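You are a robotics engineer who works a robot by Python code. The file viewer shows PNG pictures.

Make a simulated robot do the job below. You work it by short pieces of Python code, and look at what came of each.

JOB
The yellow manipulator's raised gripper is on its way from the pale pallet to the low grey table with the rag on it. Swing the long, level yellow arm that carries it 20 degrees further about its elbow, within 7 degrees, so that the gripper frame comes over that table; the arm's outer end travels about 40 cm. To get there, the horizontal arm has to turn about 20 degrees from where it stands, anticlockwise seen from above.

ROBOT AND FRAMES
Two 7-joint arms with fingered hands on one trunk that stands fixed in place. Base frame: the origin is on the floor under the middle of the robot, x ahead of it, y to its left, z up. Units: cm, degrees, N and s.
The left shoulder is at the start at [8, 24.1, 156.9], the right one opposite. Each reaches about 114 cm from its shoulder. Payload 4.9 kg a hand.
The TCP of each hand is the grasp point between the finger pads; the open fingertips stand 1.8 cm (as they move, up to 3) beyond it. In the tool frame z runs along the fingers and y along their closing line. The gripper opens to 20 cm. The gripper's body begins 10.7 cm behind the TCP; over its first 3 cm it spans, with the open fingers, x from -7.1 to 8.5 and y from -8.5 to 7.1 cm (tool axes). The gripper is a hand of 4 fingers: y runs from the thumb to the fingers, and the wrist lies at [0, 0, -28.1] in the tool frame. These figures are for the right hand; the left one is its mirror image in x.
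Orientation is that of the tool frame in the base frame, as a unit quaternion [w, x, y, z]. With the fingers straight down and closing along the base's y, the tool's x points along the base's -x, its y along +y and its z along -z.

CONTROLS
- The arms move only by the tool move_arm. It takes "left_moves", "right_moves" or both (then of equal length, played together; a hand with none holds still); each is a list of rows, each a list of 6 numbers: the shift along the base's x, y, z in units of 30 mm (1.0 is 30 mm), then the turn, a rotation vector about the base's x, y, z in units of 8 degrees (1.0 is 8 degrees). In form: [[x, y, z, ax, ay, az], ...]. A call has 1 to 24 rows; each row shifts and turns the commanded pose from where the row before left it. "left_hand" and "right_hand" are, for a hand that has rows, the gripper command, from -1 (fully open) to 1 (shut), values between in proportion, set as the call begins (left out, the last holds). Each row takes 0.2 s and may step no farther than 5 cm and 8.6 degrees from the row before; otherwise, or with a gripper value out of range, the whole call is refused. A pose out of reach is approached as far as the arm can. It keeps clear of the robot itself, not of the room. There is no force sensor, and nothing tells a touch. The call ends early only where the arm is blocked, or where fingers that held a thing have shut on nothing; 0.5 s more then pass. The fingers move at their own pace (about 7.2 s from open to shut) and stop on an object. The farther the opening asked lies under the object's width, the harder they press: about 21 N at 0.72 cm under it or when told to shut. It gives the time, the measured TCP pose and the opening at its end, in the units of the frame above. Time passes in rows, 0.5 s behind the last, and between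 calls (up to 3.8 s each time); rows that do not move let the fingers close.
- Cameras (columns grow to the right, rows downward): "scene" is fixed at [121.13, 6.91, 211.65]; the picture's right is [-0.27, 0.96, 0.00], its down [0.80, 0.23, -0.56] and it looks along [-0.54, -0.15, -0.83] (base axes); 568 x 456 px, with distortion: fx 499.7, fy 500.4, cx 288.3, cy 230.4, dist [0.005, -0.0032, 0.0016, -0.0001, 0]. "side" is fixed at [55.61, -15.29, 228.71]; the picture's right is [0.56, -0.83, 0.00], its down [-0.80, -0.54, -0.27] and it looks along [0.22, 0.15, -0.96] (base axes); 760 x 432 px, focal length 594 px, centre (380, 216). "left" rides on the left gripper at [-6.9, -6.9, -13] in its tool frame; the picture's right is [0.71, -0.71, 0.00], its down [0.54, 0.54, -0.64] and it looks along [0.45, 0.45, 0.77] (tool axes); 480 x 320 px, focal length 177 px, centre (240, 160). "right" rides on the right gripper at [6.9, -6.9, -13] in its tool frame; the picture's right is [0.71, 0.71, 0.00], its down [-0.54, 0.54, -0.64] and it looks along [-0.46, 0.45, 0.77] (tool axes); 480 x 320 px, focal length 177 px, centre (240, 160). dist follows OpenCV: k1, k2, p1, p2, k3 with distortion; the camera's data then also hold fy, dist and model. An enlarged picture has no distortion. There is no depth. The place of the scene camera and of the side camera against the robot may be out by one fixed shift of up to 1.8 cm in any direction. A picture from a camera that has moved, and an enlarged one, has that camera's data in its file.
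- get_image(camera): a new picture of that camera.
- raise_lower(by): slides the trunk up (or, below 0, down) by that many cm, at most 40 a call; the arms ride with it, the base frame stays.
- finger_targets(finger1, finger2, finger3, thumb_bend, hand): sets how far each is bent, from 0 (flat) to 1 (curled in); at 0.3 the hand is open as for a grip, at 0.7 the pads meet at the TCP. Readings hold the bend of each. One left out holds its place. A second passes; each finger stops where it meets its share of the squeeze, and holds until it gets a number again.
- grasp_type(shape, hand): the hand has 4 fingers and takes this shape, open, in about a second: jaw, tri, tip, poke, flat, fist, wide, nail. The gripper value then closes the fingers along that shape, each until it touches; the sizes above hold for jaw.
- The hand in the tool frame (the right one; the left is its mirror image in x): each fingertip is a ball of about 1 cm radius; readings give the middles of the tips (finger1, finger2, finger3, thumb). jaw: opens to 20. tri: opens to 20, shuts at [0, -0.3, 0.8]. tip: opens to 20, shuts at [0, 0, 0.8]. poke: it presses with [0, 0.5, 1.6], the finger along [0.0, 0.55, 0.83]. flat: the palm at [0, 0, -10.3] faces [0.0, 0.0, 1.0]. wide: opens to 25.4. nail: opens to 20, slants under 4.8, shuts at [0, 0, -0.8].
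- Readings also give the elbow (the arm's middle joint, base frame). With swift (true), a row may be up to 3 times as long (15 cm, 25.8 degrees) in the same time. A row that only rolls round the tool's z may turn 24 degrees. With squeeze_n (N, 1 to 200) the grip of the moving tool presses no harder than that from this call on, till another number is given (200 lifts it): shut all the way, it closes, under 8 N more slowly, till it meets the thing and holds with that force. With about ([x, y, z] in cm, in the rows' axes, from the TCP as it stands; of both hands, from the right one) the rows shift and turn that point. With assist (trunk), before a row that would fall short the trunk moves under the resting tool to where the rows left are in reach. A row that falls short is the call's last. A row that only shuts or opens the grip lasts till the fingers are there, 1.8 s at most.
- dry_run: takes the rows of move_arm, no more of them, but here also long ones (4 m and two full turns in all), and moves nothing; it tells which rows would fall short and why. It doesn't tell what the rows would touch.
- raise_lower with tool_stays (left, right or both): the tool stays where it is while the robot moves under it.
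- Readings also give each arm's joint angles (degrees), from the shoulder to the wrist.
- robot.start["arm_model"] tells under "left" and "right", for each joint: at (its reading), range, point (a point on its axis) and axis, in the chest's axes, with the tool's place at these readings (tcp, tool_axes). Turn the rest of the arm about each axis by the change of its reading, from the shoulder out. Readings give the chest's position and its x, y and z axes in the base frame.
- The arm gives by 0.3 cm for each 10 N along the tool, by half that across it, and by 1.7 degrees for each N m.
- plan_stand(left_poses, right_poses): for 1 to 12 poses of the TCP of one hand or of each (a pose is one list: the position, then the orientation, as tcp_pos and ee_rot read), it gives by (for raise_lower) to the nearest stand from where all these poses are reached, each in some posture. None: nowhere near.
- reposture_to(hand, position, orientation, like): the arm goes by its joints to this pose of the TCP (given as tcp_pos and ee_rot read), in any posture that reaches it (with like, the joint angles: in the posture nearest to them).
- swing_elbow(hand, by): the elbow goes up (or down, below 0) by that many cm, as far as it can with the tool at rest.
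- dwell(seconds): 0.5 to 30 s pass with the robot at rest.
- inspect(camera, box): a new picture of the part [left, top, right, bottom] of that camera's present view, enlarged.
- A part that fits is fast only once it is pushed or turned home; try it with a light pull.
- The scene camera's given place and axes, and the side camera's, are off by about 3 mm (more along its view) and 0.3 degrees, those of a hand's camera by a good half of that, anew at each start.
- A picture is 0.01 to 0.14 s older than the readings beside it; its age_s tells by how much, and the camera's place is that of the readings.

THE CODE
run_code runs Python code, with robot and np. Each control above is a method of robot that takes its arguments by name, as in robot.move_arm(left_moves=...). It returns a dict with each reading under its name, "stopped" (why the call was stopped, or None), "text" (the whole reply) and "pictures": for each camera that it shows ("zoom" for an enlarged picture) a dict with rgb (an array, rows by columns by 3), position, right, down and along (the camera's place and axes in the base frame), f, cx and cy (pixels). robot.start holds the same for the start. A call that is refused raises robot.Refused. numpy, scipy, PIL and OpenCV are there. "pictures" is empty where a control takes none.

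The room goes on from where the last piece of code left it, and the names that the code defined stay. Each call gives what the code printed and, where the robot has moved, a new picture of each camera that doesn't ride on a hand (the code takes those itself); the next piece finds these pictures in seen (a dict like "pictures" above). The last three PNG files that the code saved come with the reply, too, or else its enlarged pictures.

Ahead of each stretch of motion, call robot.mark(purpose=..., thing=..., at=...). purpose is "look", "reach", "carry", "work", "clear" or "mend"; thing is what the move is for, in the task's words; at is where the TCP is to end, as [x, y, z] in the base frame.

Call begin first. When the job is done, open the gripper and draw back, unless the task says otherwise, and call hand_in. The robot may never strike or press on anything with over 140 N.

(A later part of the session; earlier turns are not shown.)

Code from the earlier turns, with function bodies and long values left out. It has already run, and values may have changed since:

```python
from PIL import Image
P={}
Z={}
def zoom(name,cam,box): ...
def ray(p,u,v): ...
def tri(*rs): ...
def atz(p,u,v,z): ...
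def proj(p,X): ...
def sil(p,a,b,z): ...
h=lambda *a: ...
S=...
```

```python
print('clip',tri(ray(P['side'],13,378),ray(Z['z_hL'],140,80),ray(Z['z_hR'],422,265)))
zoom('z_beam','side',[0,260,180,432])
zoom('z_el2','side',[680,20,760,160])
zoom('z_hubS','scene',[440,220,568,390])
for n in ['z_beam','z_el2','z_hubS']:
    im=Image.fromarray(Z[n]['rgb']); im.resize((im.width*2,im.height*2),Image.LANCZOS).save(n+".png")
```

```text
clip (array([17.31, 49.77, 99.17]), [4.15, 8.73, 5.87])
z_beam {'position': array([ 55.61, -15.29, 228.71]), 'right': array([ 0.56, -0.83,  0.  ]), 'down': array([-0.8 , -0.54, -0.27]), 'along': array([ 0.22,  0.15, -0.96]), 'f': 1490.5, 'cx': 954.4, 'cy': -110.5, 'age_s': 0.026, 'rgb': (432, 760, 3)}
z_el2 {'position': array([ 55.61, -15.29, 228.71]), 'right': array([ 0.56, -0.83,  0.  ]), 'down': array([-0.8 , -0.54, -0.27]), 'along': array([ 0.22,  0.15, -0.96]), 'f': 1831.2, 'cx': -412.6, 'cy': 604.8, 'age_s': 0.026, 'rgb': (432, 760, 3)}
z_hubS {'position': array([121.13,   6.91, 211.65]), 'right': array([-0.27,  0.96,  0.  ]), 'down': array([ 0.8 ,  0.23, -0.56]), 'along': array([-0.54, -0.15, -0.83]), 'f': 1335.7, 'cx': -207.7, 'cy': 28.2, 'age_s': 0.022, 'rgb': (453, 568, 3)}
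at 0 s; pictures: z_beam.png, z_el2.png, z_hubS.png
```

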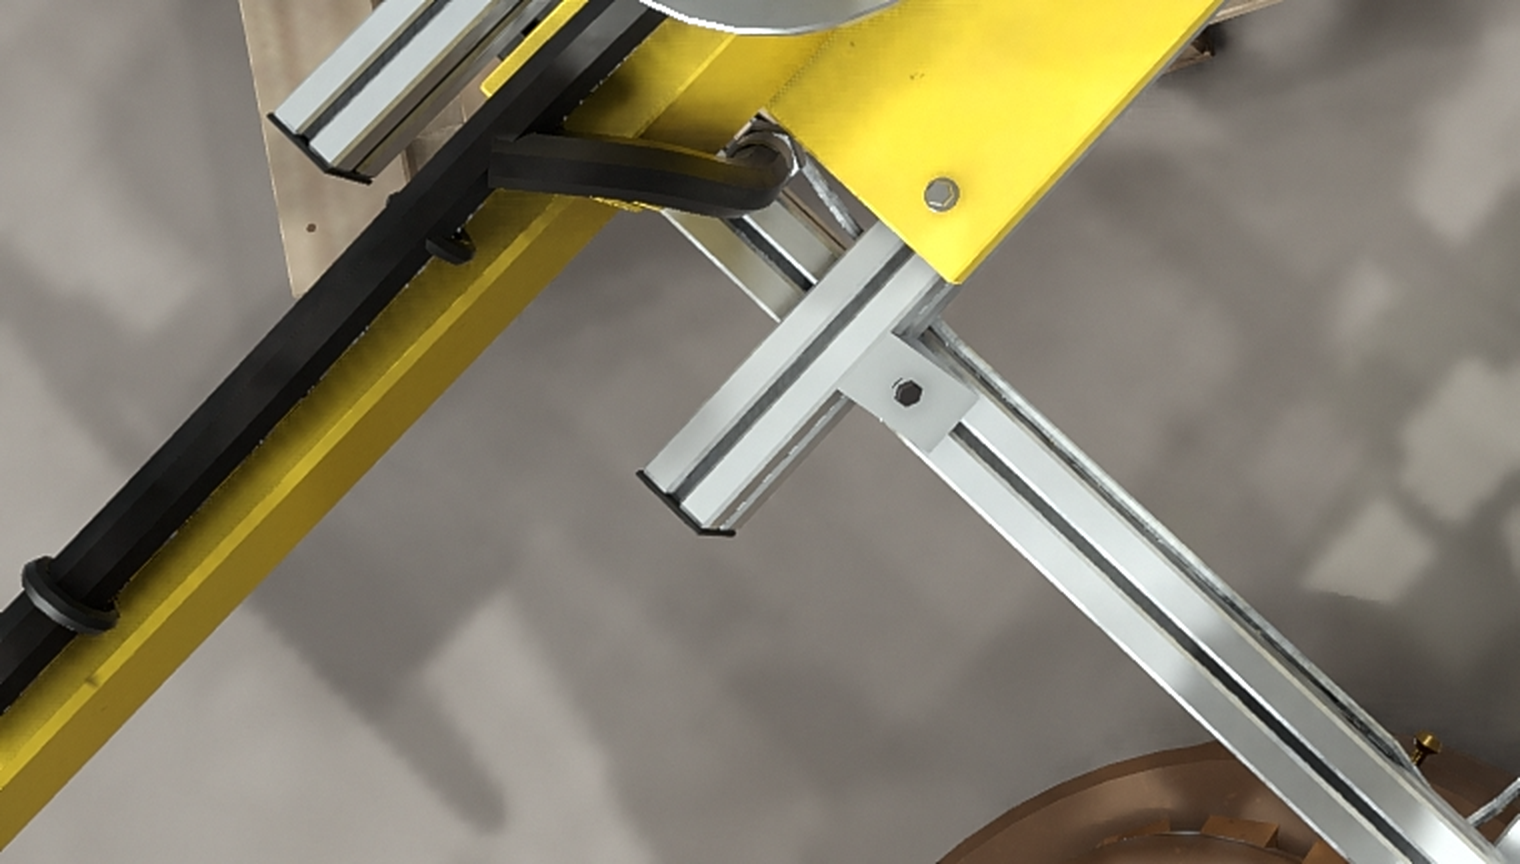

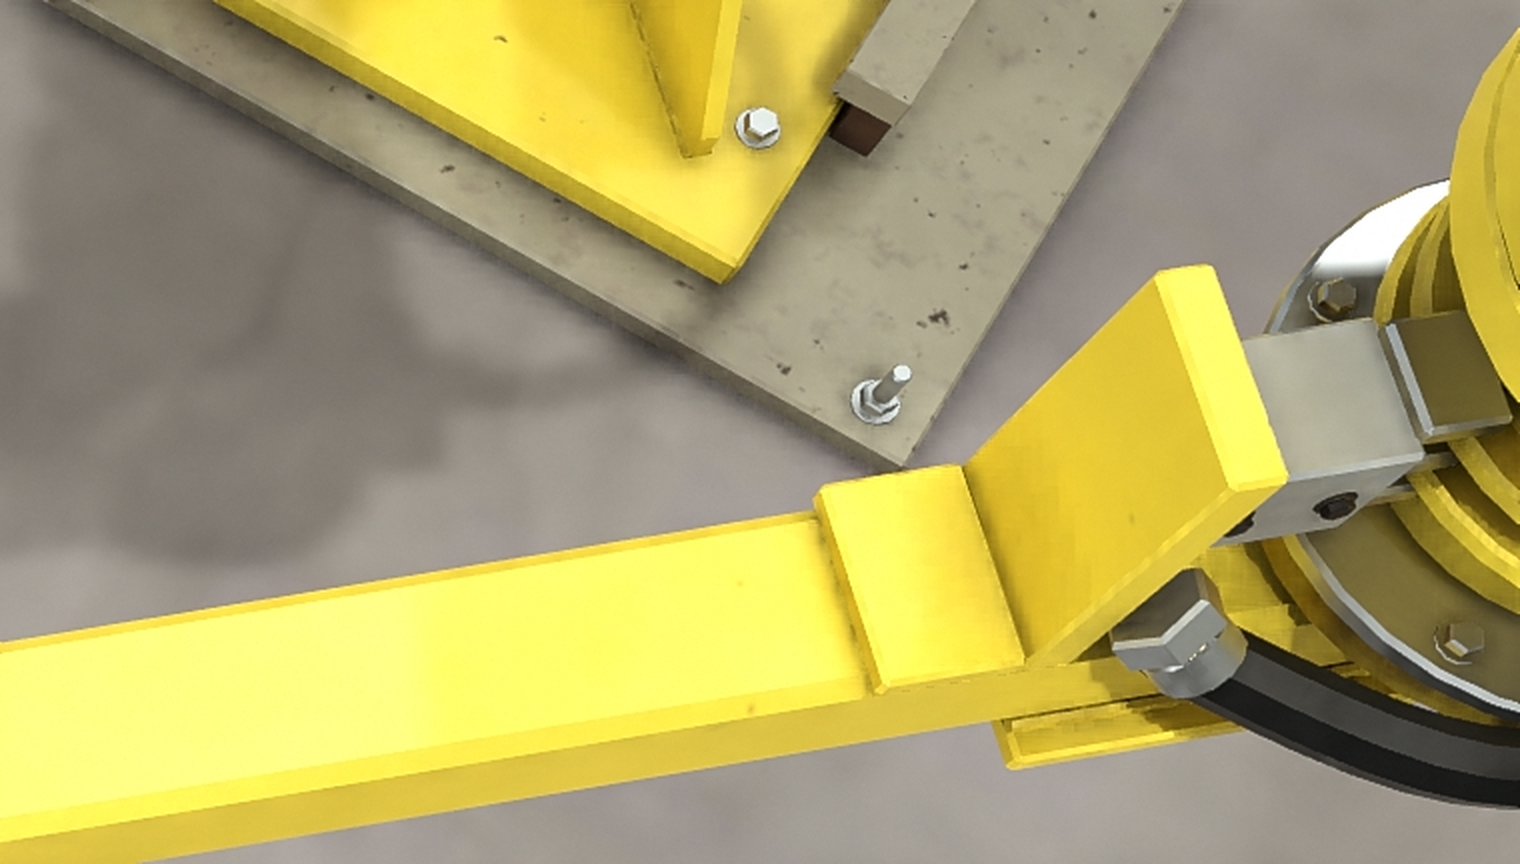

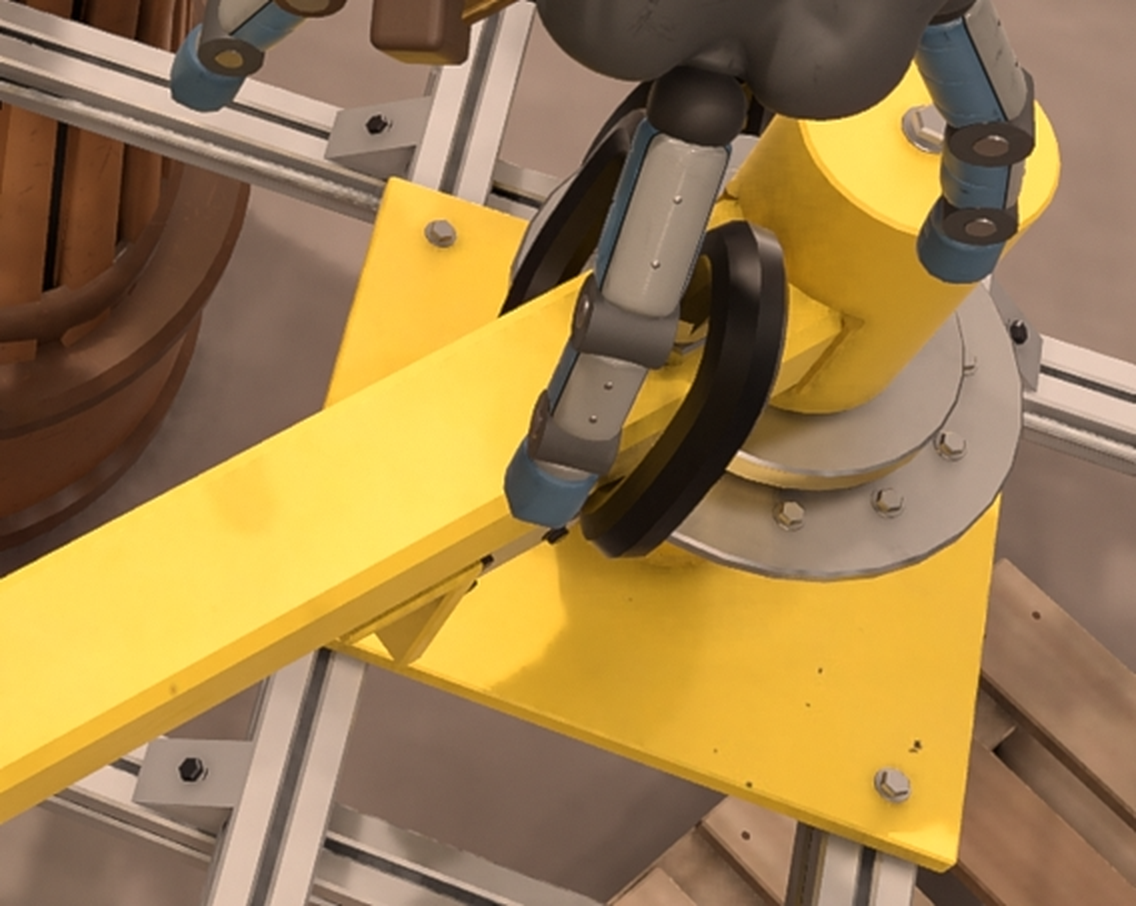

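```python
from scipy.optimize import least_squares
ang0=np.radians(-46.3)
dA=np.array([np.cos(ang0),np.sin(ang0)]); nA=np.array([-dA[1],dA[0]])
C0=np.array([80,18])+nA*(-0.87)
pts=[(1447,182),(1390,203),(1320,247),(1285,298),(1270,332),(1298,537),(1335,590),(1400,650),(1470,688),(1518,707)]
def circ(X):
    A=np.c_[2*X,np.ones(len(X))];b=(X**2).sum(1);s=np.linalg.lstsq(A,b,rcond=None)[0]
    return s[:2],np.sqrt(s[2]+s[:2]@s[:2])
for z in range(120,136,2):
    X=np.array([atz(Z['z_el2'],u/2,v/2,z)[:2] for u,v in pts]);c,R=circ(X)
    print(z,c,round(R,2),round((c-C0)@nA,2),round((c-C0)@dA,2))
hub,e=tri(ray(Z['z_hub'],266,131),ray(Z['z_hubS'],464,63));print(hub,e,(hub[:2]-C0)@nA,(hub[:2]-C0)@dA)
b2=tri(ray(Z['z_beam'],470,97),ray(Z['z_hubS'],220.5,116));print(b2)
br=tri(ray(Z['z_beam'],454,196),ray(Z['z_hubS'],188,62));print(br)
print(tri(ray(Z['z_arm'],194,384),ray(Z['z_hubS'],95.5,384.5)))
print(atz(Z['z_hubS'],446.5,392,b2[0][2]),atz(Z['z_hub'],541,219,b2[0][2]))
print('clip',tri(ray(Z['z_beam'],55,310),ray(Z['z_hR'],430,262)))
print('clip',tri(ray(Z['z_beam'],228,126),ray(Z['z_hL'],140,80)))
for z in (96,98,100,102,104): print(z,atz(Z['z_beam'],0,424,z),atz(Z['z_beam'],307,105,z),atz(Z['z_beam'],0,388,z),atz(Z['z_beam'],280,100,z),atz(Z['z_hR'],370,236,z),atz(Z['z_hR'],480,205,z))
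```

```text
120 [145.83 -48.87] 9.81 2.26 93.82
122 [144.17 -48.25] 9.63 1.49 92.23
124 [142.51 -47.64] 9.45 0.71 90.64
126 [140.85 -47.02] 9.27 -0.06 89.04
128 [139.19 -46.4 ] 9.09 -0.83 87.45
130 [137.53 -45.78] 8.91 -1.61 85.86
132 [135.87 -45.16] 8.73 -2.38 84.26
134 [134.21 -44.55] 8.55 -3.15 82.67
[ 57.29  40.33 128.76] [0.16, 0.16] -0.1250995591828367 -31.83260951018943
(array([46.49, 29.62, 97.93]), [0.08, 0.08])
(array([38.64, 26.44, 94.53]), [0.11, 0.11])
(array([75.41, 22.19, 94.77]), [0.02, 0.02])
[69.07 51.13 97.93] [66.41 27.35 97.93]
clip (array([ 15.42,  43.11, 107.2 ]), [0.49, 0.49])
clip (array([ 33.88,  43.09, 104.55]), [0.47, 0.47])
96 [ 2.87 45.92 96.  ] [37.72 41.96 96.  ] [ 4.98 47.93 96.  ] [36.72 44.24 96.  ] [17.83 50.78 96.  ] [-0.26 54.23 96.  ]
98 [ 3.66 45.   98.  ] [37.99 41.09 98.  ] [ 5.74 46.97 98.  ] [37.01 43.34 98.  ] [18.41 46.33 98.  ] [ 1.   49.66 98.  ]
100 [  4.46  44.07 100.  ] [ 38.26  40.23 100.  ] [  6.51  46.02 100.  ] [ 37.29  42.45 100.  ] [ 19.    41.89 100.  ] [  2.25  45.09 100.  ]
102 [  5.25  43.15 102.  ] [ 38.53  39.37 102.  ] [  7.27  45.07 102.  ] [ 37.58  41.55 102.  ] [ 19.59  37.45 102.  ] [  3.5   40.52 102.  ]
104 [  6.05  42.23 104.  ] [ 38.8   38.51 104.  ] [  8.03  44.12 104.  ] [ 37.86  40.65 104.  ] [ 20.18  33.01 104.  ] [  4.76  35.95 104.  ]
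at 0 s; pictures: none, as the robot has not moved
```

```python
obs=[([ray(Z['z_hub'],266,131),ray(Z['z_hubS'],464,63)],[ray(Z['z_hL'],28,118)]),
([ray(Z['z_beam'],470,97),ray(Z['z_hubS'],220.5,116)],[ray(Z['z_tL'],174,172.7)]),
([ray(Z['z_beam'],454,196),ray(Z['z_hubS'],188,62)],[ray(Z['z_tL'],199.7,177.5)]),
([ray(Z['z_armS'],146,108)],[ray(Z['z_tR'],104,179),ray(Z['z_tL'],238,49)]),
([ray(Z['z_armS'],240,132),ray(Z['z_beam'],713,372)],[ray(Z['z_tR'],128,214.5),ray(Z['z_tL'],205,80)]),
([ray(P['scene'],242.5,338),ray(P['side'],423,381.5)],[ray(Z['z_fR'],162.5,106)]),
]
def res(s):
    out=[]
    for F,H in obs:
        rs=[(o+s,d) for o,d in F]+H
        x,_=tri(*rs)
        for o,d in rs: out+=list(np.cross(x-o,d)/(0.2+0.004*np.linalg.norm(x-o)))
    return np.r_[out,s/1.2]
sol=least_squares(res,np.zeros(3));print(sol.x,sol.cost, sol.x[:2]@nA, sol.x[:2]@dA)
# hand's own tips as a check
from scipy.spatial.transform import Rotation as Rot
def Rq(q): return Rot.from_quat([q[1],q[2],q[3],q[0]])
st=robot.start
tips=Rq(st['left_ee_rot']).apply(st['left_fingertips'])+st['left_tcp_pos'];print(tips)
print('thumb seen',tri(ray(Z['z_arm'],174,253),ray(Z['z_hubS'],103,39)))
E=np.array([141.0,-47.05])+sol.x[:2]
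G=np.r_[np.array([80,18])+nA*(-0.2)+dA*1.5,120.2]
print('E',E,'G',G,np.linalg.norm(G[:2]-E))
def rot2(a): a=np.radians(a);return np.array([[np.cos(a),-np.sin(a)],[np.sin(a),np.cos(a)]])
def arc(th): return np.r_[E+rot2(th)@(G[:2]-E),G[2]]
p0=np.array(st['left_tcp_pos'])
rows=[list((G-p0)/3)+[0,0,-1.3/8]]+[list((arc(t+5)-arc(t))/3)+[0,0,5/8] for t in (0,5,10,15)]
print(robot.dry_run(left_moves=rows)['text'])
print(arc(20))
```

```text
[ 0.04  0.98 -0.48] 1.6456548918343725 0.7097246103402904 -0.6824556545244812
[[ 83.6   25.33 142.53]
 [ 72.63  36.31 142.53]
 [ 61.67  25.27 142.56]
 [ 72.69  14.32 142.52]]
thumb seen (array([ 72.76,  13.05, 143.32]), [0.0, 0.0])
E [141.04 -46.07] G [ 80.89  16.78 120.2 ] 86.99041148482151
every row is in reach
left fingertips at the last pose, as now bent (base frame): [[73.4, -4.0, 119.6], [59.4, 2.9, 119.6], [52.5, -11.1, 119.6], [66.5, -18.0, 119.6]]
[ 63.03  -7.59 120.2 ]
at 0 s; pictures: scene, side
```

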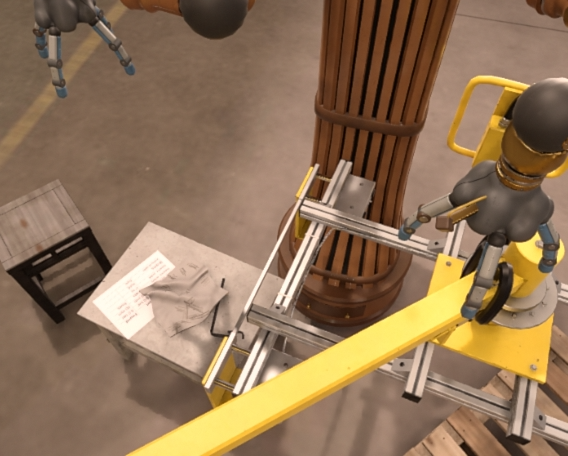

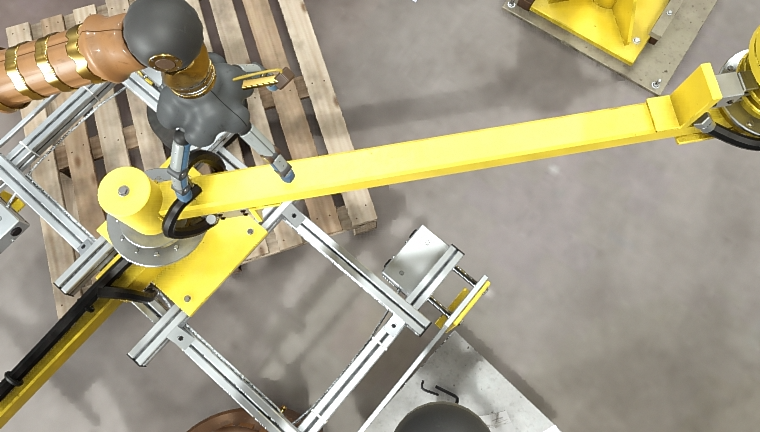

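```python
SH=sol.x.copy()
def show(r,hand='left'):
    for k in ['stopped','clock',hand+'_tcp_pos',hand+'_ee_rot',hand+'_finger_gap',hand+'_bend',hand+'_fingertips',hand+'_elbow','chest position']: print(k,r.get(k))
ss=lambda t:(lambda u:u*u*(3-2*u))(np.clip(t,0,1))
N=12
path=[np.r_[p0[:2]+(G-p0)[:2]*ss(i/N/0.65),p0[2]+(G-p0)[2]*ss(i/N),-1.3*ss(i/N/0.65)] for i in range(N+1)]
rows=[[*((b-a)[:3]/3),0,0,(b-a)[3]/8] for a,b in zip(path,path[1:])]
robot.mark(purpose="reach",thing="the long, level yellow arm",at=[float(v) for v in G])
r=robot.move_arm(left_moves=[[float(v) for v in x] for x in rows],left_hand=-0.6)
show(r)
p=robot.get_image(camera='left')['pictures']['left']; P['left1']=p
im=Image.fromarray(p['rgb']); im.resize((im.width*2,im.height*2),Image.LANCZOS).save("left1.png")
```

```text
stopped None
clock 3.5
left_tcp_pos [80.74, 16.77, 120.54]
left_ee_rot [-0.001, 0.012, 1.0, 0.002]
left_finger_gap 15.57
left_bend [0.38, 0.38, 0.38, 0.39]
left_fingertips [[-8.9, -0.07, 0.77], [0.07, 8.98, 0.76], [8.94, -0.08, 0.8], [0.02, -9.06, 0.77]]
left_elbow [48.24, 43.28, 152.62]
chest position [0.8, 0.04, 156.91]
at 4 s; pictures: scene, side, left1.png
```

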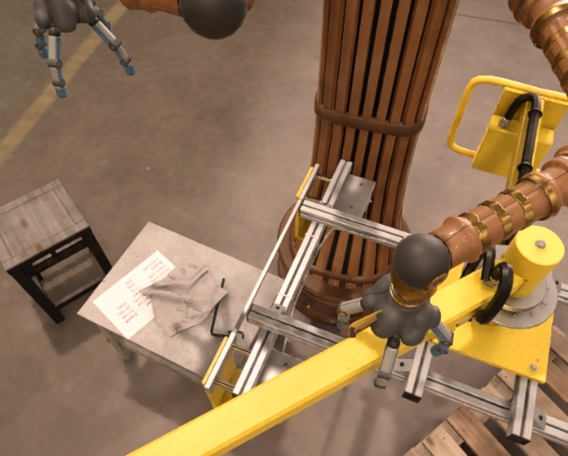

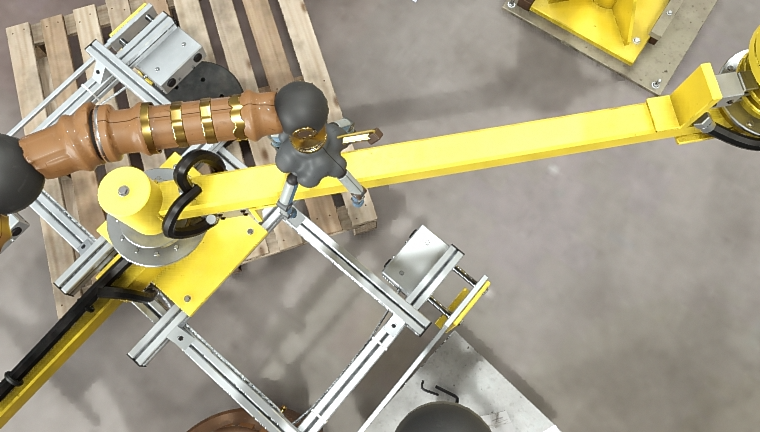

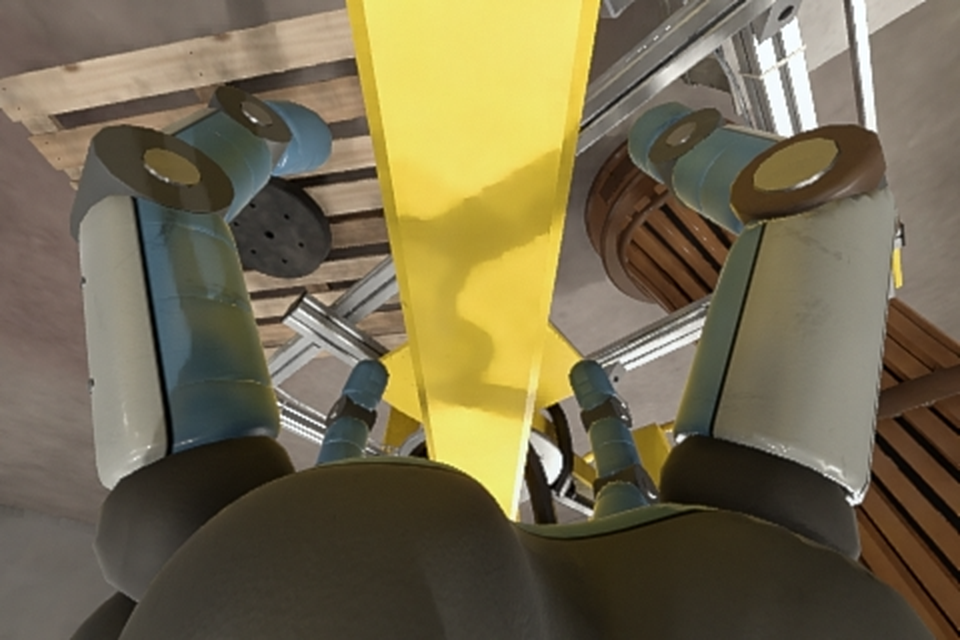

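```python
for z in (120.5,121,121.5,122):
    a=[atz(P['left1'],u/2,v/2,z) for u,v in [(346,0),(420,410),(599,0),(533,410)]]
    print(z,[round(float((x[:2]-np.array(r['left_tcp_pos'][:2]))@nA),2) for x in a])
P['scene1']=seen['scene'];P['side1']=seen['side']
zoom('z_hS1','scene',[400,50,568,200])
```

```text
120.5 [3.59, 3.65, -3.23, -3.18]
121 [3.44, 3.51, -3.1, -3.05]
121.5 [3.3, 3.37, -2.98, -2.93]
122 [3.16, 3.22, -2.85, -2.81]
z_hS1 {'position': array([121.13,   6.91, 211.65]), 'right': array([-0.27,  0.96,  0.  ]), 'down': array([ 0.8 ,  0.23, -0.56]), 'along': array([-0.54, -0.15, -0.83]), 'f': 1509.1, 'cx': -306.9, 'cy': 544.8, 'age_s': 0.019, 'rgb': (453, 568, 3)}
at 4 s; pictures: z_hS1.png
```

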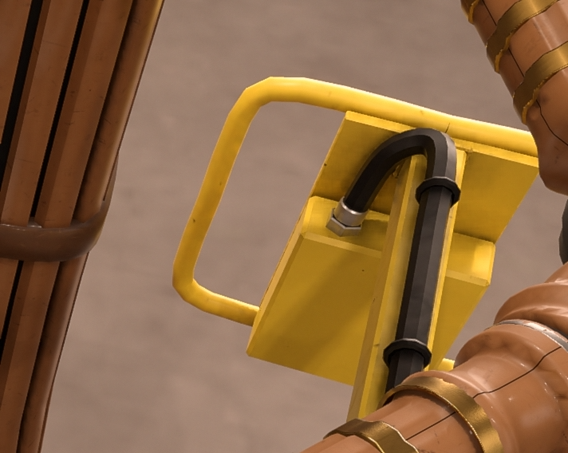

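```python
G[2]-=0.6
robot.mark(purpose="reach",thing="the long, level yellow arm",at=[float(v) for v in G])
r=robot.move_arm(left_moves=[[0,0,-0.05,0,0,0]]*4+[[0,0,0,0,0,0]]*8,left_hand=1)
show(r)
p=robot.get_image(camera='left'); show(p); p=p['pictures']['left']; P['left2']=p
im=Image.fromarray(p['rgb']); im.resize((im.width*2,im.height*2),Image.LANCZOS).save("left2.png")
```

```text
stopped None
clock 6.4
left_tcp_pos [80.83, 16.72, 119.68]
left_ee_rot [-0.002, 0.014, 1.0, 0.002]
left_finger_gap 9.64
left_bend [0.49, 0.5, 0.51, 0.52]
left_fingertips [[-6.11, -0.01, 0.84], [-0.17, 5.94, 0.84], [5.85, -0.01, 0.83], [0.03, -5.58, 0.78]]
left_elbow [48.39, 43.12, 152.57]
chest position [0.8, 0.04, 156.91]
stopped None
clock None
left_tcp_pos None
left_ee_rot None
left_finger_gap None
left_bend None
left_fingertips None
left_elbow None
chest position None
at 6 s; pictures: scene, side, left2.png
```

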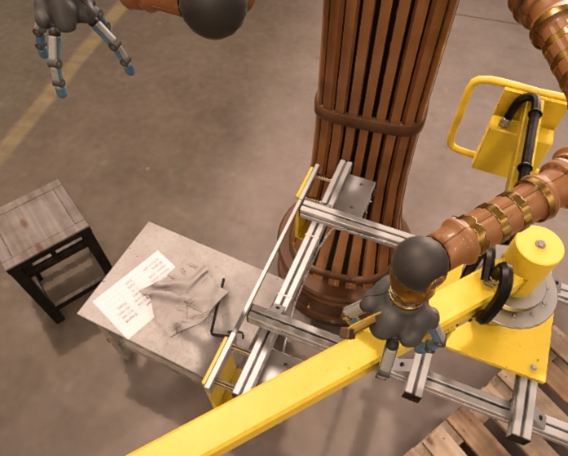

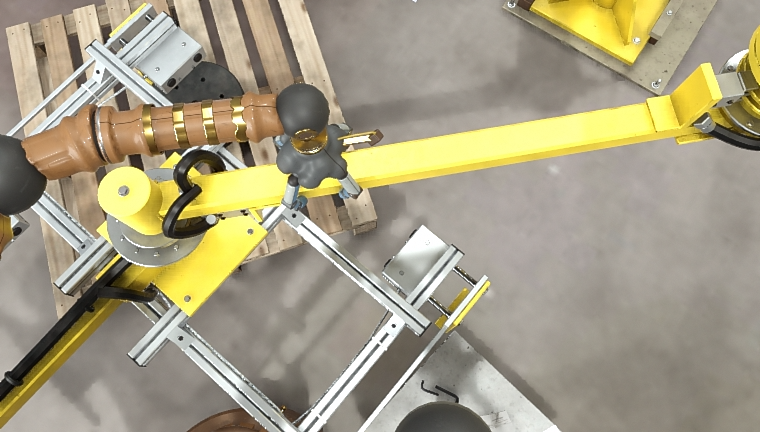

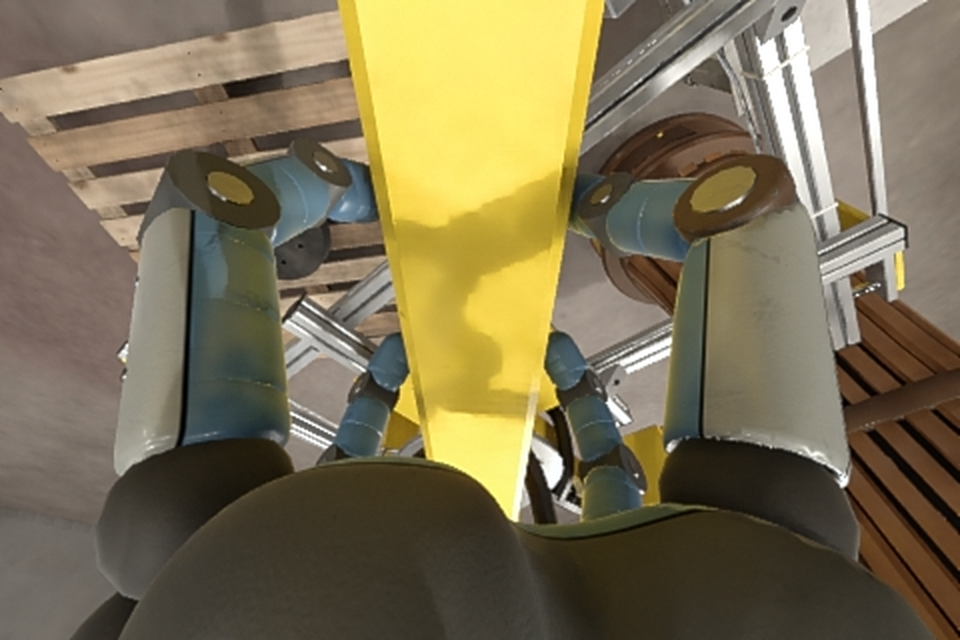

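```python
TH=0.0
def swing(to,N,ramp=4):
    global TH
    w=np.minimum(1,np.minimum((np.arange(N)+0.5)/ramp,(N-np.arange(N)-0.5)/ramp));t=TH+(to-TH)*np.r_[0,np.cumsum(w)/w.sum()]
    rows=[[float(v) for v in [*((arc(b)-arc(a))/3),0,0,(b-a)/8]] for a,b in zip(t,t[1:])]
    robot.mark(purpose="work",thing="the long, level yellow arm",at=[float(v) for v in arc(to)])
    r=robot.move_arm(left_moves=rows);TH=to
    show(r);print('aim',arc(to),'err',np.array(r['left_tcp_pos'])-arc(to))
    return r
r=swing(7,16)
p=robot.get_image(camera='right')['pictures']['right']; P['right3']=p
im=Image.fromarray(p['rgb']); im.resize((im.width*2,im.height*2),Image.LANCZOS).save("right3.png")
p=robot.get_image(camera='left')['pictures']['left']; P['left3']=p
im=Image.fromarray(p['rgb']); im.resize((im.width*2,im.height*2),Image.LANCZOS).save("left3.png")
zoom('z_hS3','scene',[350,40,540,200])
```

```text
stopped None
clock 10.1
left_tcp_pos [73.56, 8.65, 119.68]
left_ee_rot [-0.001, -0.047, 0.999, 0.001]
left_finger_gap 8.87
left_bend [0.53, 0.53, 0.55, 0.52]
left_fingertips [[-5.26, 0.47, 0.75], [-0.54, 5.13, 0.66], [4.78, -0.52, 0.62], [-0.03, -5.2, 0.7]]
left_elbow [48.73, 42.53, 152.28]
chest position [0.83, -0.2, 157.01]
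aim [ 73.68   8.98 119.6 ] err [-0.12 -0.33  0.08]
z_hS3 {'position': array([121.13,   6.91, 211.65]), 'right': array([-0.27,  0.96,  0.  ]), 'down': array([ 0.8 ,  0.23, -0.56]), 'along': array([-0.54, -0.15, -0.83]), 'f': 1415.3, 'cx': -159.9, 'cy': 539.1, 'age_s': 0.04, 'rgb': (453, 568, 3)}
at 10 s; pictures: scene, side, right3.png, left3.png, z_hS3.png
```

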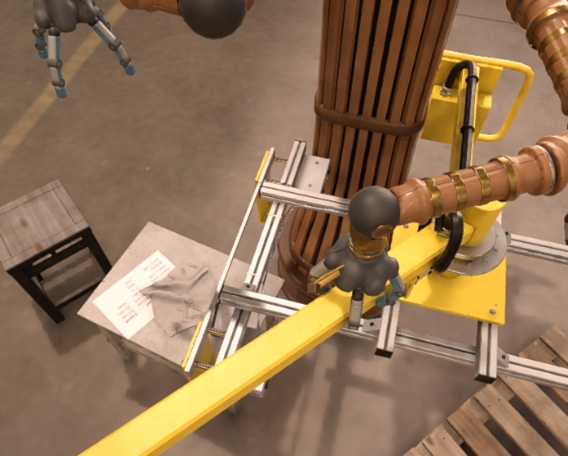

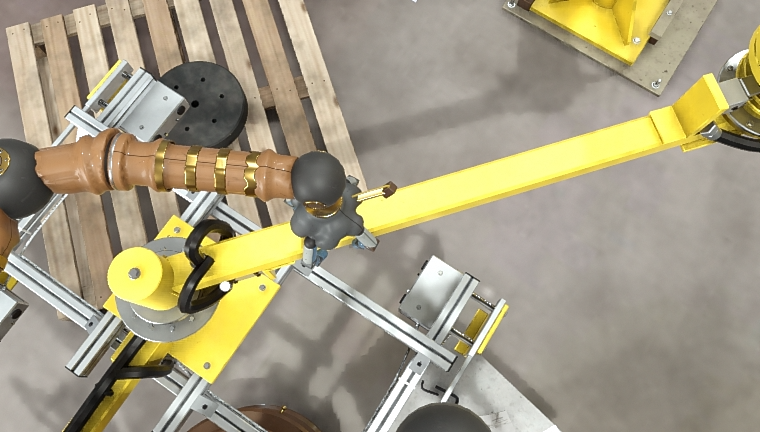

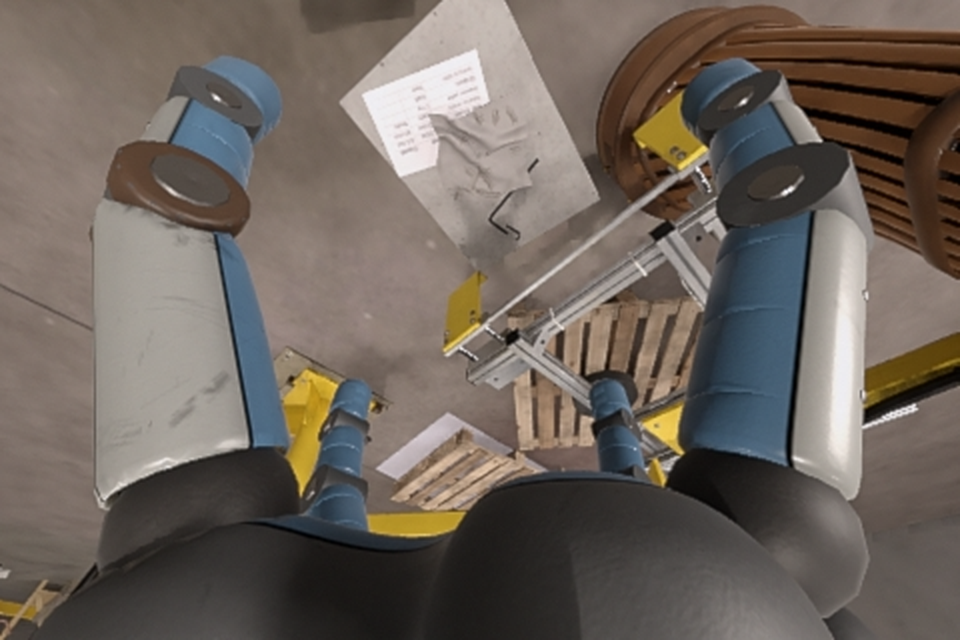

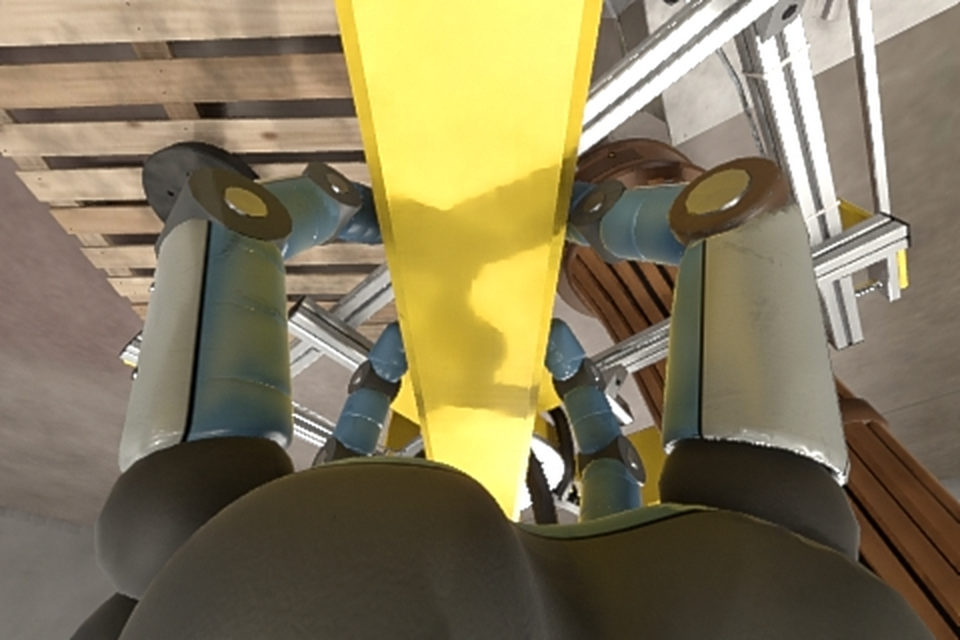

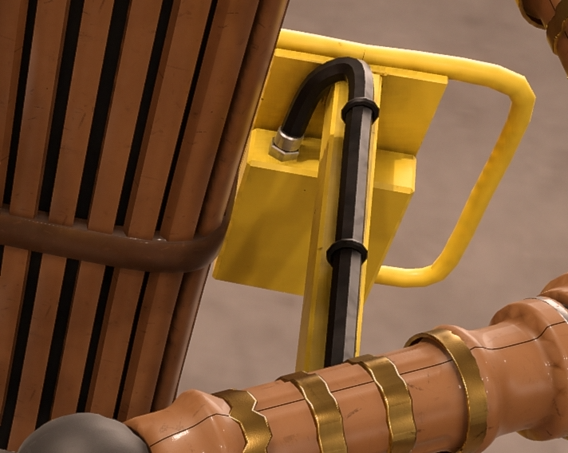

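```python
P['scene3']=seen['scene'];P['side3']=seen['side']
def heading(p,u0,u1,v0,v1):
    rgb=p['rgb'].astype(float); y=(rgb[...,0]+rgb[...,1])/2-rgb[...,2]
    pts=[]
    for u in range(u0,u1,2):
        vg=int(v0+(v1-v0)*(u-u0)/(u1-u0))  # inside the beam
        v=vg
        while y[v,u]>70: v-=1
        t=(70-y[v,u])/(y[v+1,u]-y[v,u]); pts.append(atz(p,u+0.5,v+t+0.5,121.9)[:2])
    X=np.array(pts);c=X.mean(0);d=np.linalg.svd(X-c)[2][0];d*=np.sign(d[0])
    return np.degrees(np.arctan2(d[1],d[0])),c,np.abs((X-c)@[-d[1],d[0]]).max()
h0=heading(P['side'],400,630,158,120);h3=heading(P['side3'],420,630,192,135);print(h0,h3,h3[0]-h0[0])
H0=atz(P['side'],123.5,190.5,128.76);H3=atz(P['side3'],134,273,128.76);print(H0,H3)
th=h3[0]-h0[0]
print('centre',np.linalg.solve(np.eye(2)-rot2(th),H3[:2]-rot2(th)@H0[:2]))
def frame_ang(p,a,b):
    A=atz(p,*a,97.93);B=atz(p,*b,97.93);return np.degrees(np.arctan2(*(B-A)[1::-1]))
print(frame_ang(P['side'],(187,298.5),(250.3,231.5)),frame_ang(P['side3'],(207,365.5),(262.5,287.5)))
Ef=E-SH[:2]
def back(rr,th):
    o,d=rr;return np.r_[Ef+rot2(-th)@(o[:2]-Ef),o[2]],np.r_[rot2(-th)@d[:2],d[2]]
def hand(rr): return rr[0]-SH,rr[1]
print('gland',tri(ray(Z['z_hS1'],345,220),back(ray(Z['z_hS3'],285,149),th),hand(ray(Z['z_hL'],280,168))))
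print('box low',tri(ray(Z['z_hS1'],247,354),back(ray(Z['z_hS3'],214,278),th),hand(ray(Z['z_hL'],260,78)),hand(ray(Z['z_hR'],439,70))))
print('box low',tri(ray(Z['z_hS1'],247,354),back(ray(Z['z_hS3'],214,278),th),hand(ray(Z['z_hL'],260,78))))
print('box top',tri(ray(Z['z_hS1'],302,235),back(ray(Z['z_hS3'],248,166),th),hand(ray(Z['z_hL'],293,146)),hand(ray(Z['z_hR'],439,127))))
print('box top R',tri(ray(Z['z_hS1'],489,285),back(ray(Z['z_hS3'],413,193),th)))
print('clip',tri(ray(Z['z_hS1'],407,345),back(ray(Z['z_hS3'],347,245),th)))
```

```text
(np.float64(-46.20314939005648), array([110.45, -10.24]), np.float64(0.0416281316588729)) (np.float64(-39.06652376297295), array([106.55, -14.79]), np.float64(0.020000626136255705)) 7.136625627083532
[ 57.32  40.47 128.76] [ 47.    29.35 128.76]
centre [141.28 -47.77]
-6.821642179000861 0.5754762047760482
gland (array([-12.44,  42.13,  96.1 ]), [0.2, 0.2, 0.28])
box low (array([-11.6 ,  38.3 ,  74.52]), [0.12, 0.18, 0.07, 0.24])
box low (array([-9.41, 37.8 , 76.54]), [0.05, 0.07, 0.04])
box top (array([-6.14, 36.66, 94.8 ]), [3.09, 2.65, 2.14, 7.87])
box top R (array([-6.38, 56.55, 96.56]), [0.13, 0.13])
clip (array([ 16.02,  44.45, 108.1 ]), [0.01, 0.01])
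at 10 s; pictures: none, as the robot has not moved
```

```python
def look(tag,box=[330,20,540,200]):
    for c in ['left','right','side','scene']:
        P[c+tag]=robot.get_image(camera=c)['pictures'][c]
    for c in ['right','left']:
        im=Image.fromarray(P[c+tag]['rgb']); im.resize((im.width*2,im.height*2),Image.LANCZOS).save(c+tag+".png")
    zoom('z_hS'+tag,'scene',box)
r=swing(9.5,20,ramp=2)
look('4')
print(heading(P['side4'],440,630,199,139)[0]-h0[0])
```

```text
stopped None
clock 14.6
left_tcp_pos [71.49, 6.04, 119.67]
left_ee_rot [-0.001, -0.07, 0.998, 0.002]
left_finger_gap 8.86
left_bend [0.53, 0.53, 0.55, 0.52]
left_fingertips [[-5.26, 0.47, 0.75], [-0.59, 5.28, 0.69], [4.78, -0.52, 0.62], [-0.03, -5.2, 0.7]]
left_elbow [49.16, 41.37, 152.14]
chest position [0.84, -0.12, 156.78]
aim [ 71.34   5.99 119.6 ] err [0.15 0.05 0.07]
z_hS4 {'position': array([121.13,   6.91, 211.65]), 'right': array([-0.27,  0.96,  0.  ]), 'down': array([ 0.8 ,  0.23, -0.56]), 'along': array([-0.54, -0.15, -0.83]), 'f': 1257.7, 'cx': -85.3, 'cy': 529.5, 'age_s': 0.037, 'rgb': (453, 568, 3)}
9.303172228858138
at 15 s; pictures: scene, side, right4.png, left4.png, z_hS4.png
```

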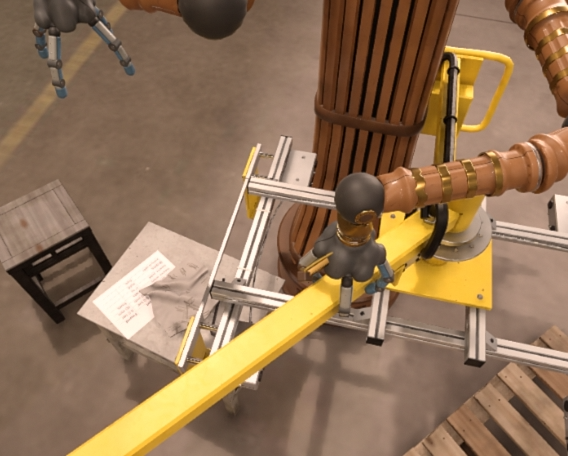

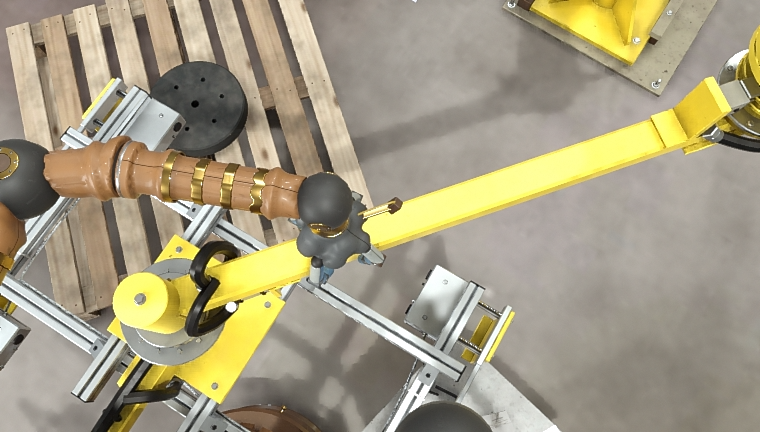

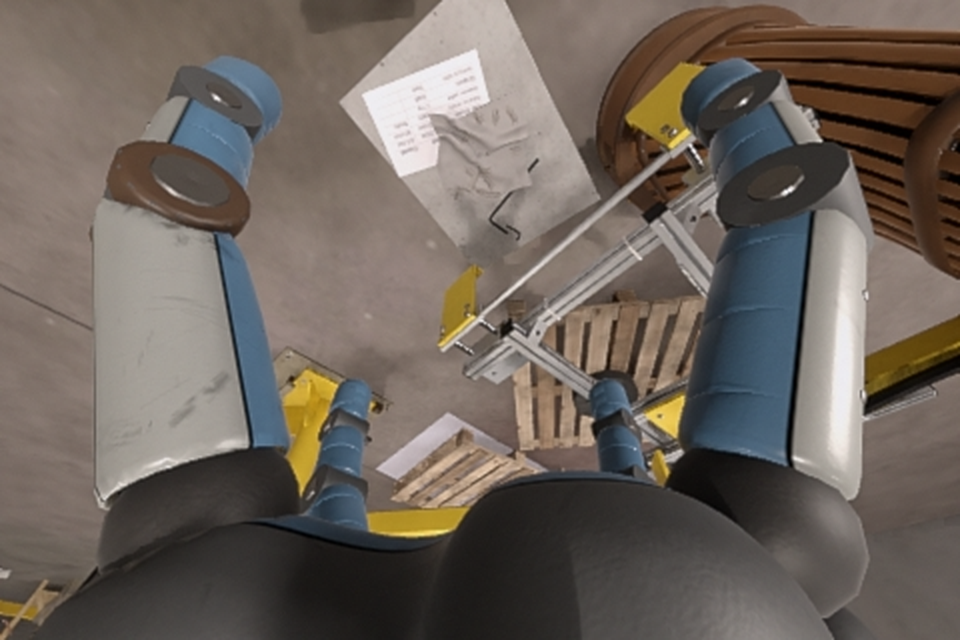

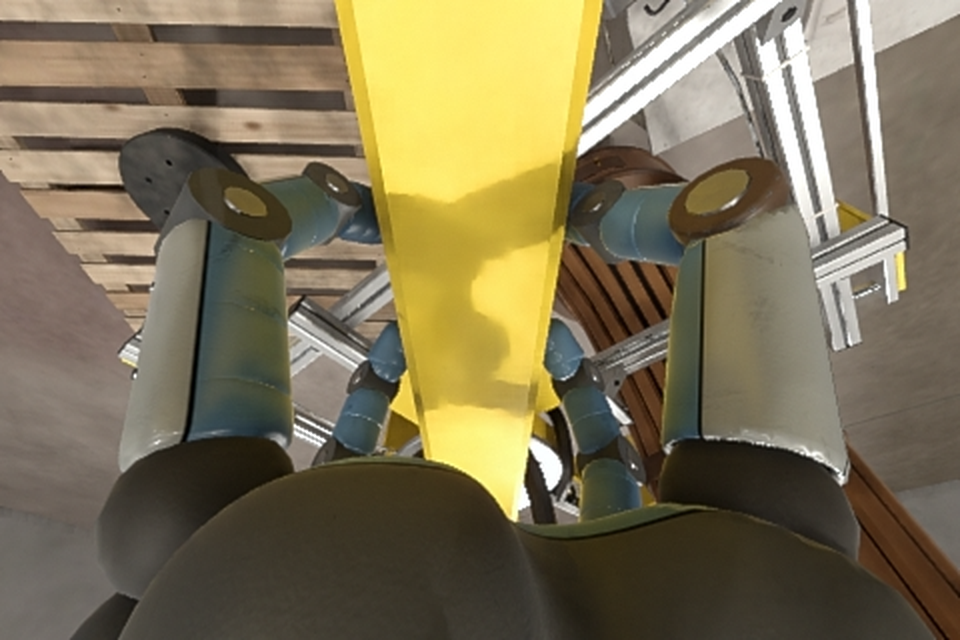

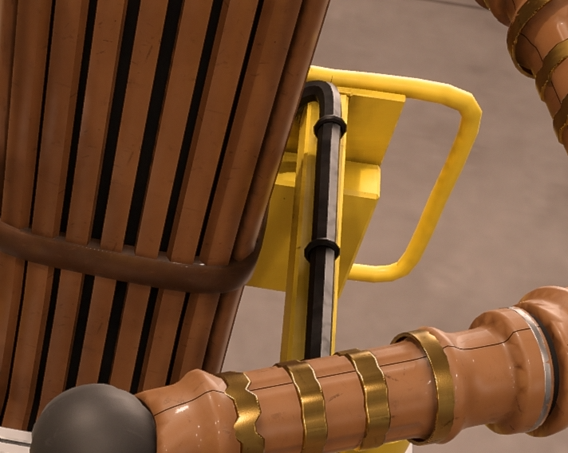

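```python
r=swing(12,20,ramp=2)
look('5')
def head_now(p,th):
    a=proj(p,np.r_[Ef-rot2(th)@dA*62,122.5]);b=proj(p,np.r_[Ef-rot2(th)@dA*30,122.5])
    return heading(p,int(a[0]),int(b[0]),a[1],b[1])
hh=head_now(P['side5'],TH);print(hh,hh[0]-h0[0])
```

```text
stopped None
clock 19.1
left_tcp_pos [69.19, 2.89, 119.68]
left_ee_rot [-0.001, -0.091, 0.996, 0.003]
left_finger_gap 8.86
left_bend [0.53, 0.53, 0.55, 0.52]
left_fingertips [[-5.26, 0.47, 0.75], [-0.6, 5.27, 0.7], [4.78, -0.52, 0.62], [-0.03, -5.2, 0.7]]
left_elbow [49.98, 39.81, 151.92]
chest position [0.81, -0.16, 156.78]
aim [ 69.14   2.9  119.6 ] err [ 0.05 -0.01  0.08]
z_hS5 {'position': array([121.13,   6.91, 211.65]), 'right': array([-0.27,  0.96,  0.  ]), 'down': array([ 0.8 ,  0.23, -0.56]), 'along': array([-0.54, -0.15, -0.83]), 'f': 1257.7, 'cx': -85.3, 'cy': 529.5, 'age_s': 0.033, 'rgb': (453, 568, 3)}
(np.float64(-34.34971052699801), array([106.09, -19.21]), np.float64(0.03370218017027023)) 11.853438863058471
at 19 s; pictures: scene, side, right5.png, left5.png, z_hS5.png
```

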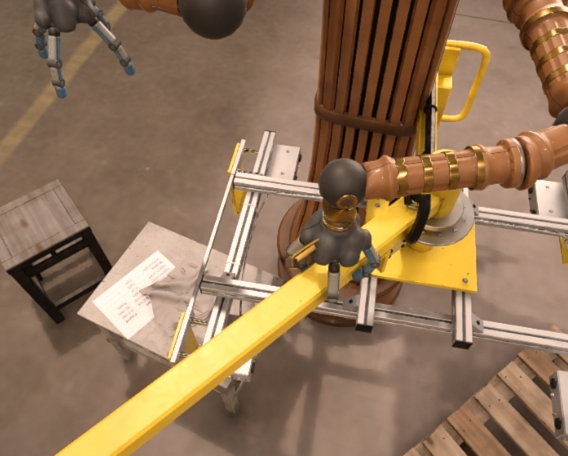

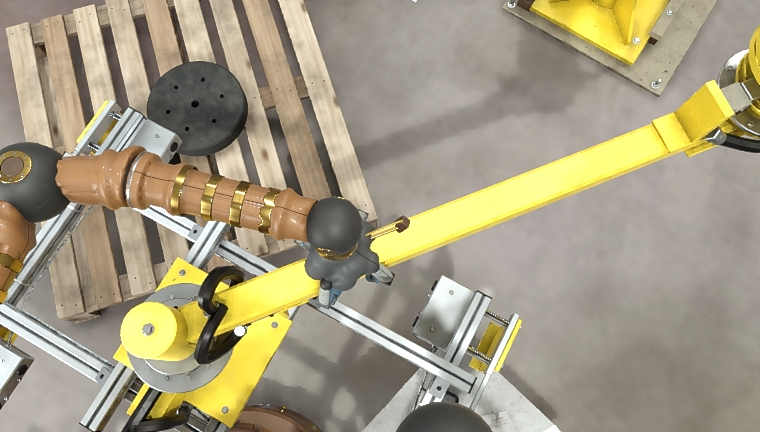

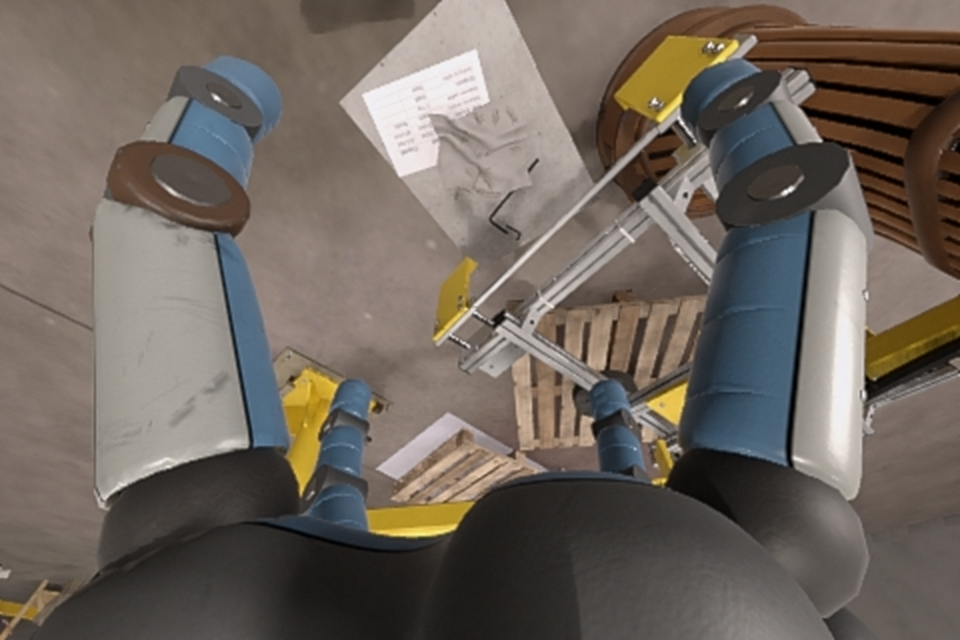

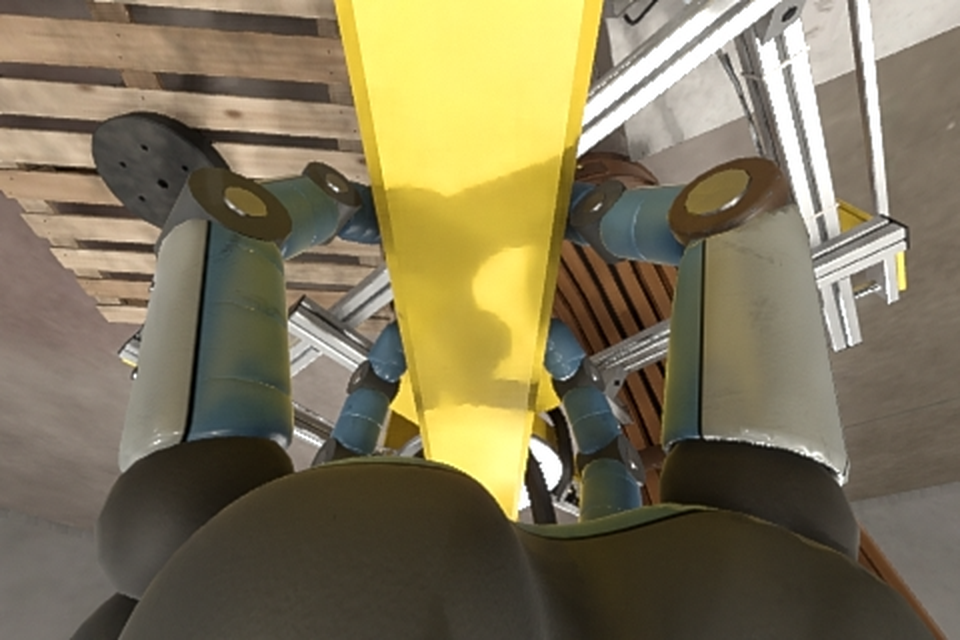

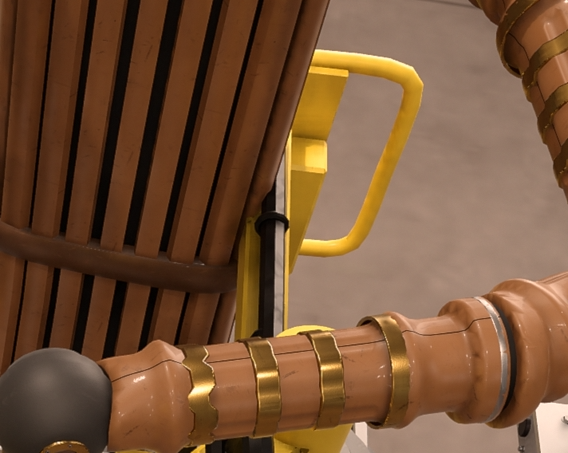

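```python
r=swing(14.5,20,ramp=2)
look('6',[290,10,520,200])
hh=head_now(P['side6'],TH);print(hh,hh[0]-h0[0])
```

```text
stopped None
clock 23.6
left_tcp_pos [67.27, -0.11, 119.82]
left_ee_rot [0.001, -0.115, 0.993, 0.003]
left_finger_gap 8.9
left_bend [0.53, 0.53, 0.55, 0.52]
left_fingertips [[-5.37, 0.45, 0.71], [-0.68, 5.31, 0.72], [4.58, -0.19, 0.57], [0.07, -5.08, 0.72]]
left_elbow [50.36, 38.04, 151.44]
chest position [0.92, -0.06, 156.83]
aim [ 67.07  -0.28 119.6 ] err [0.2  0.17 0.22]
z_hS6 {'position': array([121.13,   6.91, 211.65]), 'right': array([-0.27,  0.96,  0.  ]), 'down': array([ 0.8 ,  0.23, -0.56]), 'along': array([-0.54, -0.15, -0.83]), 'f': 1191.8, 'cx': 5.6, 'cy': 525.5, 'age_s': 0.029, 'rgb': (453, 568, 3)}
(np.float64(-32.09465430378802), array([105.26, -20.78]), np.float64(0.03401009376524001)) 14.108495086268462
at 24 s; pictures: scene, side, right6.png, left6.png, z_hS6.png
```

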